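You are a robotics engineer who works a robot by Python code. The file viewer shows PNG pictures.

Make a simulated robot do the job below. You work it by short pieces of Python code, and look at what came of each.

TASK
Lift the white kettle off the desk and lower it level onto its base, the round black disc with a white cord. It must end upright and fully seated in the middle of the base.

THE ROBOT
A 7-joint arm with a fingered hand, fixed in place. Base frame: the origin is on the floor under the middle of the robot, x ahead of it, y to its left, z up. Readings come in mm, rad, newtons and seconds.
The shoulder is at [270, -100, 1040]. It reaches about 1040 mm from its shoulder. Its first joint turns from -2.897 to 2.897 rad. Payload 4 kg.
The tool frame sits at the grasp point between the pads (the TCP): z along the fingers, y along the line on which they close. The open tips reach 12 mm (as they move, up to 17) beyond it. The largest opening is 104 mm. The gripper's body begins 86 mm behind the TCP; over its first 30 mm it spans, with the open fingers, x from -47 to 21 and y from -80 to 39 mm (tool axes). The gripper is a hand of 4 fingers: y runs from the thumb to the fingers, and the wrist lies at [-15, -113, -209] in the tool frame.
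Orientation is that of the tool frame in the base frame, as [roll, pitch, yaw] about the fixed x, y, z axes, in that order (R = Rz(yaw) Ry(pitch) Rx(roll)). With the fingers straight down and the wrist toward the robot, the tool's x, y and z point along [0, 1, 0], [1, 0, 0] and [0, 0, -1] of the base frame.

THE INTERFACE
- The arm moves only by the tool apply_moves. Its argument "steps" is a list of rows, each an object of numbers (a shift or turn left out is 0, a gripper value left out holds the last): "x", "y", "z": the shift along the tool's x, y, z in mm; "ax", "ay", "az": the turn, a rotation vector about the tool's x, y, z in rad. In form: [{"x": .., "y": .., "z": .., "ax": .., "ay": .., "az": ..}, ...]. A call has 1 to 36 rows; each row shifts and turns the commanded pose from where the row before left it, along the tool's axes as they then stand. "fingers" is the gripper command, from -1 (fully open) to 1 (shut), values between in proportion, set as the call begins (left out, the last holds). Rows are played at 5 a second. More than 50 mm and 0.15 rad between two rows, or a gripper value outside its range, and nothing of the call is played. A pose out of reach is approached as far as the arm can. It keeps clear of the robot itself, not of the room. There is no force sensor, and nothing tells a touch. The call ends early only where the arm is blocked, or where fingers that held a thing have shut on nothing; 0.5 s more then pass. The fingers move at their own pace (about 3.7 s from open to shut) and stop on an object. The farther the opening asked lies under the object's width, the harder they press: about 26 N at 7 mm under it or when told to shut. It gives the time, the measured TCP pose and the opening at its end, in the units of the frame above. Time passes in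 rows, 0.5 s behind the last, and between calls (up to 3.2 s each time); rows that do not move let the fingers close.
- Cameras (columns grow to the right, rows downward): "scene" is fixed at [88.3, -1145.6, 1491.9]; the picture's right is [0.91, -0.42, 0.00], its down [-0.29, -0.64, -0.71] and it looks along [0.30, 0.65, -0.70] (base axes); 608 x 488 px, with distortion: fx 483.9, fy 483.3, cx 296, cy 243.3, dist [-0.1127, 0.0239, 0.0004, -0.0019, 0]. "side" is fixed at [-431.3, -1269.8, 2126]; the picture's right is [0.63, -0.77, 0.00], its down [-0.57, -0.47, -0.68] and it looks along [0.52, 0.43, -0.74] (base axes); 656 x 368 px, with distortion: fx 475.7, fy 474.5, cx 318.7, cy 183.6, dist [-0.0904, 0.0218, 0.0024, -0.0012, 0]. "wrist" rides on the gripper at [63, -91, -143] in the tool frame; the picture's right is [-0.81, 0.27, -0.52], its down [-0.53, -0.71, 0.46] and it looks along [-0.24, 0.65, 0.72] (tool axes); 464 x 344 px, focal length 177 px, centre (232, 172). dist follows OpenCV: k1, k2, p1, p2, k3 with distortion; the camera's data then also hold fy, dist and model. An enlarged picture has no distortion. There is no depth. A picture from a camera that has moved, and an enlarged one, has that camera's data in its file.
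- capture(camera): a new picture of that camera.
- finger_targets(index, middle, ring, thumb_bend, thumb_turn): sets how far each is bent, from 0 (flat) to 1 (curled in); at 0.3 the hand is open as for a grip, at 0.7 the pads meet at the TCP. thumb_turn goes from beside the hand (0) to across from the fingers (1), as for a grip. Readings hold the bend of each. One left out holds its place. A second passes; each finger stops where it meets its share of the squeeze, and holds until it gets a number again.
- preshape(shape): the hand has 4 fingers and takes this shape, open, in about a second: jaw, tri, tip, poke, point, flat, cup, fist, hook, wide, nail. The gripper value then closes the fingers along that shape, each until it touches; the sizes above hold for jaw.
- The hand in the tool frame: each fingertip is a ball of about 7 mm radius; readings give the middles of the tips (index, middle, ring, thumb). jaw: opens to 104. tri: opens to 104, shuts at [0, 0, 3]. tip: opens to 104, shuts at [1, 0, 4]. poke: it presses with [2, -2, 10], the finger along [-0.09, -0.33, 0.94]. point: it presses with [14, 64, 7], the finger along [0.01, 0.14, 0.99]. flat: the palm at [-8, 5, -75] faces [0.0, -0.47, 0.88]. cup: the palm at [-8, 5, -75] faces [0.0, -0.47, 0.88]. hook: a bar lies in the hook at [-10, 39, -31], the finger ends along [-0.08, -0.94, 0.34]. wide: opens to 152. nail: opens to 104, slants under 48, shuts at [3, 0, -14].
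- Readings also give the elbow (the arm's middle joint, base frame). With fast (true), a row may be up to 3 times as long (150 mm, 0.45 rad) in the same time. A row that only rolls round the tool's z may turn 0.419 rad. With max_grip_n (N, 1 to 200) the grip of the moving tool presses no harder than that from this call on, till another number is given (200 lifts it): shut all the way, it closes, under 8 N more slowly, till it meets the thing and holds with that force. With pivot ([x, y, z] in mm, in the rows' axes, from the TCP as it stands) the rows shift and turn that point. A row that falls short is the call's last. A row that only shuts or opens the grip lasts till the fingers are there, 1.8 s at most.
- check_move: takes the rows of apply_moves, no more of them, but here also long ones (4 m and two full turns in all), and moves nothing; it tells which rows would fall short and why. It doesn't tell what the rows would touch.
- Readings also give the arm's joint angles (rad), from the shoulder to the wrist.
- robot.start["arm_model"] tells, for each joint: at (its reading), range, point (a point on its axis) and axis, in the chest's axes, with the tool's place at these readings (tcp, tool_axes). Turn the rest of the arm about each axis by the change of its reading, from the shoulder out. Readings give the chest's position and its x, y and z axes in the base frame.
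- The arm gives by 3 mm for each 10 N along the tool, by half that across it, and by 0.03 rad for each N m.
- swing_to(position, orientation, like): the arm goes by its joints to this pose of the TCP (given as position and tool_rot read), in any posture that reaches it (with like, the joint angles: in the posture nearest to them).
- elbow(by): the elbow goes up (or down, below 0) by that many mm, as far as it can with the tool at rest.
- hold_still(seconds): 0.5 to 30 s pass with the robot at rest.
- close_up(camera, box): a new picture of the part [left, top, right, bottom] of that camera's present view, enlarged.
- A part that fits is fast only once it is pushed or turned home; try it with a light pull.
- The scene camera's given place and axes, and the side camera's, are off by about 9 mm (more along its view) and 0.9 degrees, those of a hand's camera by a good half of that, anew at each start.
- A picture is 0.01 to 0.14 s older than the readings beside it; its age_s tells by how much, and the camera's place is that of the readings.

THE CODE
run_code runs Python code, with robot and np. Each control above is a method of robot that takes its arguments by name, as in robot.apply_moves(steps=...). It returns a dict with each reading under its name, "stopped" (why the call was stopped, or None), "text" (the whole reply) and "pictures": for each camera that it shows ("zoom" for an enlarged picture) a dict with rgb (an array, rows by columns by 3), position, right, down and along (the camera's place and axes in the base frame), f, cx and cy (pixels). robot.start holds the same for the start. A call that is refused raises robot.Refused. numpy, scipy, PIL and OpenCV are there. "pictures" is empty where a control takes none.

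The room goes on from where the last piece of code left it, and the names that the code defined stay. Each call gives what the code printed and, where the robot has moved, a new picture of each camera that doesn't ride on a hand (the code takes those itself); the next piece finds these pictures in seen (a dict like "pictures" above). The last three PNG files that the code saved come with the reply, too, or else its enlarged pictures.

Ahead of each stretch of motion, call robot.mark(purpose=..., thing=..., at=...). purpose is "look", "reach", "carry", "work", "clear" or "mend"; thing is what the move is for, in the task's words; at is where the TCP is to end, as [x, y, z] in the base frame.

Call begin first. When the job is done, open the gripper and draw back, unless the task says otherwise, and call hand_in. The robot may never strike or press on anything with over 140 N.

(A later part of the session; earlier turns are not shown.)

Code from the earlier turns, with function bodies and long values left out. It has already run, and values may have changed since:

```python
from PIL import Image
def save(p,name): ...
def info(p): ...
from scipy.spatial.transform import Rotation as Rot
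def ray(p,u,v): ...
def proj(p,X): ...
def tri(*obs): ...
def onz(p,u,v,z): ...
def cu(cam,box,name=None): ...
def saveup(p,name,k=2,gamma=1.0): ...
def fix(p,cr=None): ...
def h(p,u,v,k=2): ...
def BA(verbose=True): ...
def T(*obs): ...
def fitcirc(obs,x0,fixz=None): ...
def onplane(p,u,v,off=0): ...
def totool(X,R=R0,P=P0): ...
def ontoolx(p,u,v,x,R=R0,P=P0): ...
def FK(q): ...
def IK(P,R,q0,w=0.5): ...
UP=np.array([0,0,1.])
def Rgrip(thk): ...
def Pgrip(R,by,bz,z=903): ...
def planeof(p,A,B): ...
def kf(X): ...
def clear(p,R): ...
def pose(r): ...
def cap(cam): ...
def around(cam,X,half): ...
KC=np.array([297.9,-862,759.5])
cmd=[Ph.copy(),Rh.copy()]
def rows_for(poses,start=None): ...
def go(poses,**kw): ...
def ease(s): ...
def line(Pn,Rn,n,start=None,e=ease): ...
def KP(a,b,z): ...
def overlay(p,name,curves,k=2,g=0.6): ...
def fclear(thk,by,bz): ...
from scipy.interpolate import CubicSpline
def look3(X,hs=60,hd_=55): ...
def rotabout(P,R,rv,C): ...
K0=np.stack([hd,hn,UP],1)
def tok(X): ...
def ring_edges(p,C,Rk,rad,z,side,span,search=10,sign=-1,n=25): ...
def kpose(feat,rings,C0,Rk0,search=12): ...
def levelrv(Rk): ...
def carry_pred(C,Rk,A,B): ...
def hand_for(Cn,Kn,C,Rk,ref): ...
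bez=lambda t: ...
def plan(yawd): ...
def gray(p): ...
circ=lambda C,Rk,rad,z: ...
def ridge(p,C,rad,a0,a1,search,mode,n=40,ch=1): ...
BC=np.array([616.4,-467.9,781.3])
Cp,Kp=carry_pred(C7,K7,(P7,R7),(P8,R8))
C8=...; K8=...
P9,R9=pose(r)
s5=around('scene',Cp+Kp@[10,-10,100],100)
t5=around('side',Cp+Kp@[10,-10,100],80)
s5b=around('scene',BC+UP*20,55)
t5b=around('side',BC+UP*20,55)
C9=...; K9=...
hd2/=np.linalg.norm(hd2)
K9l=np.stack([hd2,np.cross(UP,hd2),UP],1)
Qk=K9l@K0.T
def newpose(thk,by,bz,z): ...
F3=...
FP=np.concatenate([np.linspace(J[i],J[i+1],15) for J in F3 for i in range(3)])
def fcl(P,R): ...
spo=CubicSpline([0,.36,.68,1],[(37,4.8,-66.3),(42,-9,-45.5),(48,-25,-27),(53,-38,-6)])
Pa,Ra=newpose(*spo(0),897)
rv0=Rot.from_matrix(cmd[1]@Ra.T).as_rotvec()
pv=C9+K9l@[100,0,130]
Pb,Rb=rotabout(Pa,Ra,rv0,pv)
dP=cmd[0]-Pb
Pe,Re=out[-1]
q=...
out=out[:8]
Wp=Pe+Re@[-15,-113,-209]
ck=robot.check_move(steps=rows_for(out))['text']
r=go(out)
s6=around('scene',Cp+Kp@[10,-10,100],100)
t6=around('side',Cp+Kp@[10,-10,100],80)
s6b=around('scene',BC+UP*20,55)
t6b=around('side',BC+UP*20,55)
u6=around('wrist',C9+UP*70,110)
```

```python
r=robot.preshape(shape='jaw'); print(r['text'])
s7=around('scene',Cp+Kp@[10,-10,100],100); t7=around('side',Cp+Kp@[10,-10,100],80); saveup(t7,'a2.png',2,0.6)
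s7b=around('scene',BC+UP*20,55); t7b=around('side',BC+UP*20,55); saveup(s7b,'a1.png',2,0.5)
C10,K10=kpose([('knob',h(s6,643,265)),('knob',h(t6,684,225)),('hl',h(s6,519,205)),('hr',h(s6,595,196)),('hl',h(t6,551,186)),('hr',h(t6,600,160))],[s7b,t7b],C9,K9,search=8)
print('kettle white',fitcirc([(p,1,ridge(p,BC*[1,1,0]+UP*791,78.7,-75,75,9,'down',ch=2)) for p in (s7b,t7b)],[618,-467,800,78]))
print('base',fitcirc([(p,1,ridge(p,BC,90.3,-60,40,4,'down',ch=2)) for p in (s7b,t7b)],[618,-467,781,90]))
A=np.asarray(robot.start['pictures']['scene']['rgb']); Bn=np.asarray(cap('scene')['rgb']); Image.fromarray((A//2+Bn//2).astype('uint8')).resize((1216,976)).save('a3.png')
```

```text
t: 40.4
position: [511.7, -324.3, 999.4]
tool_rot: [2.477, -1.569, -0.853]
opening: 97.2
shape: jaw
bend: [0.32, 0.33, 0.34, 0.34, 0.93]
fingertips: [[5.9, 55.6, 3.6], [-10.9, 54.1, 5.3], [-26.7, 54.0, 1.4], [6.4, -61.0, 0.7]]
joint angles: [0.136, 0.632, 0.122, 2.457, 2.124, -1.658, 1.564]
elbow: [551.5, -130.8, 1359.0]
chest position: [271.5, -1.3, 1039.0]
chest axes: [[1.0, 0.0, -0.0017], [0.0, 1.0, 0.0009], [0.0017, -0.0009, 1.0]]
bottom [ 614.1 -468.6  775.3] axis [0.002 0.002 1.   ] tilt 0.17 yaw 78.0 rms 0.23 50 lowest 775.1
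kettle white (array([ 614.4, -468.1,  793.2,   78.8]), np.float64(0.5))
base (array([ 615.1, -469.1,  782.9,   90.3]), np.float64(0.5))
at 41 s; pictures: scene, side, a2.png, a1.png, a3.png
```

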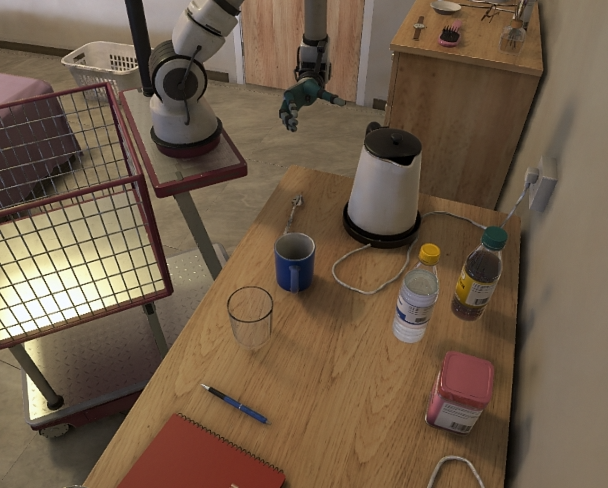

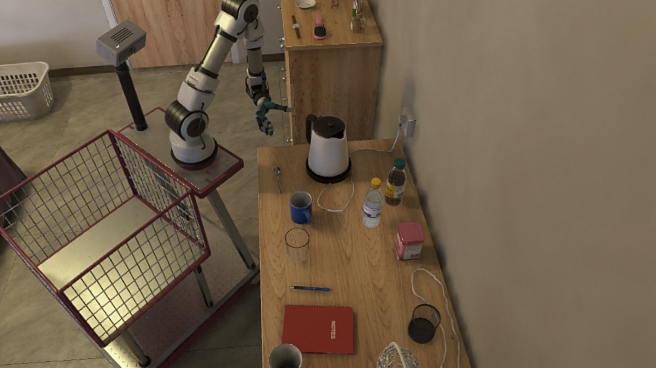

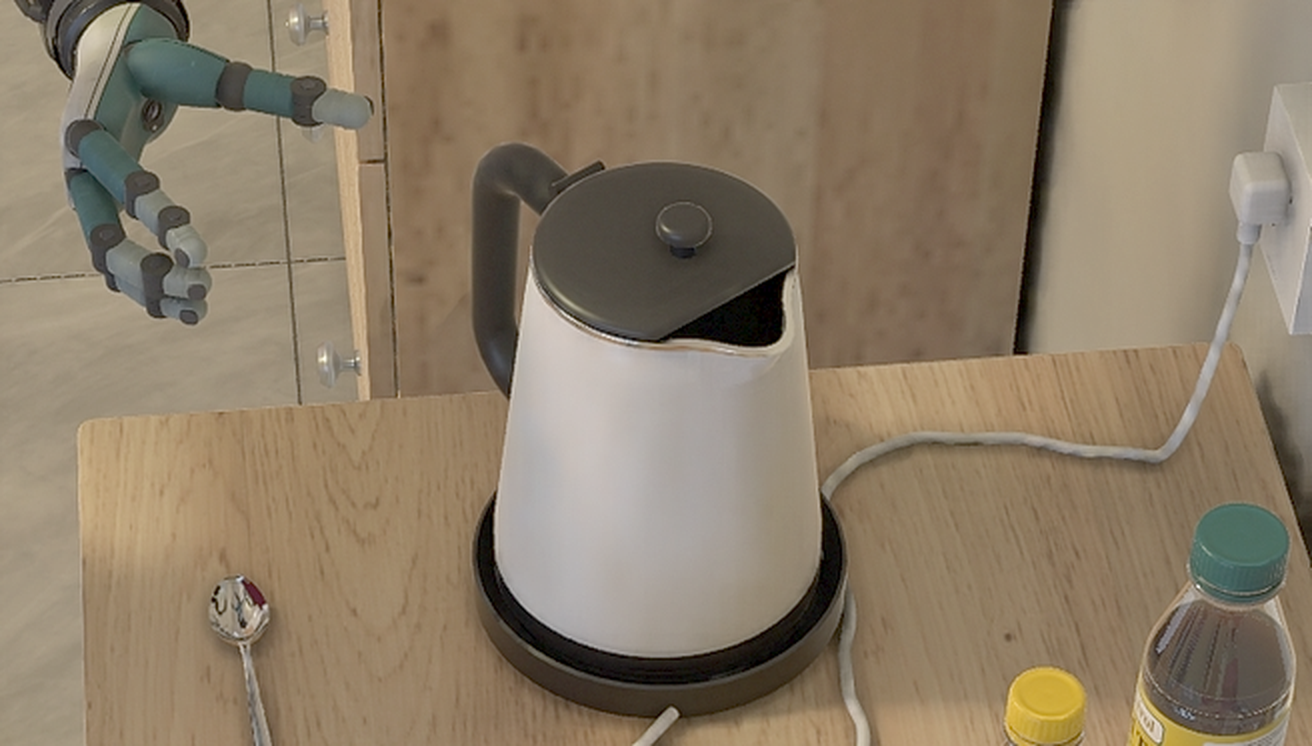

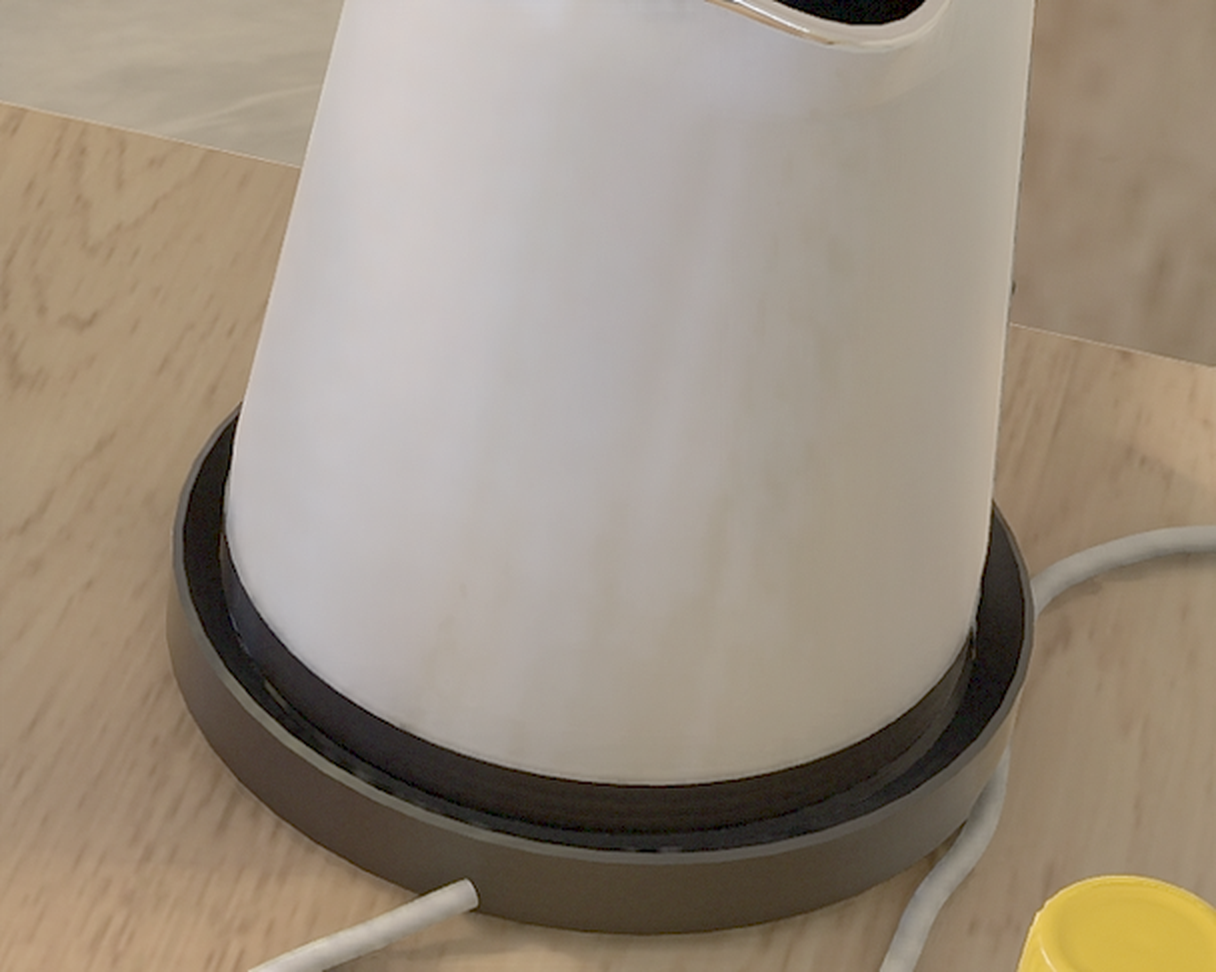

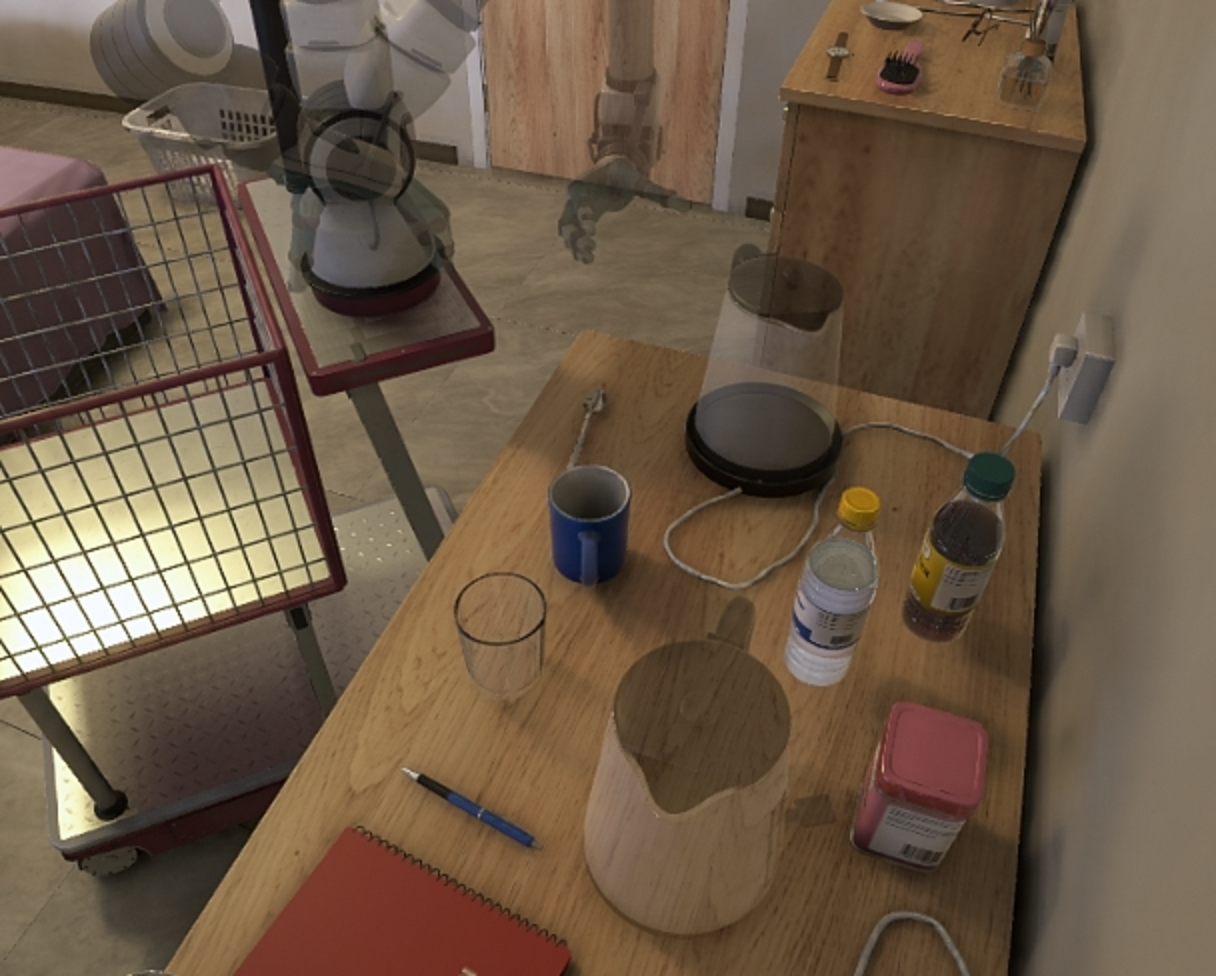

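Request:
hand_in()

```text
Handed in.
```

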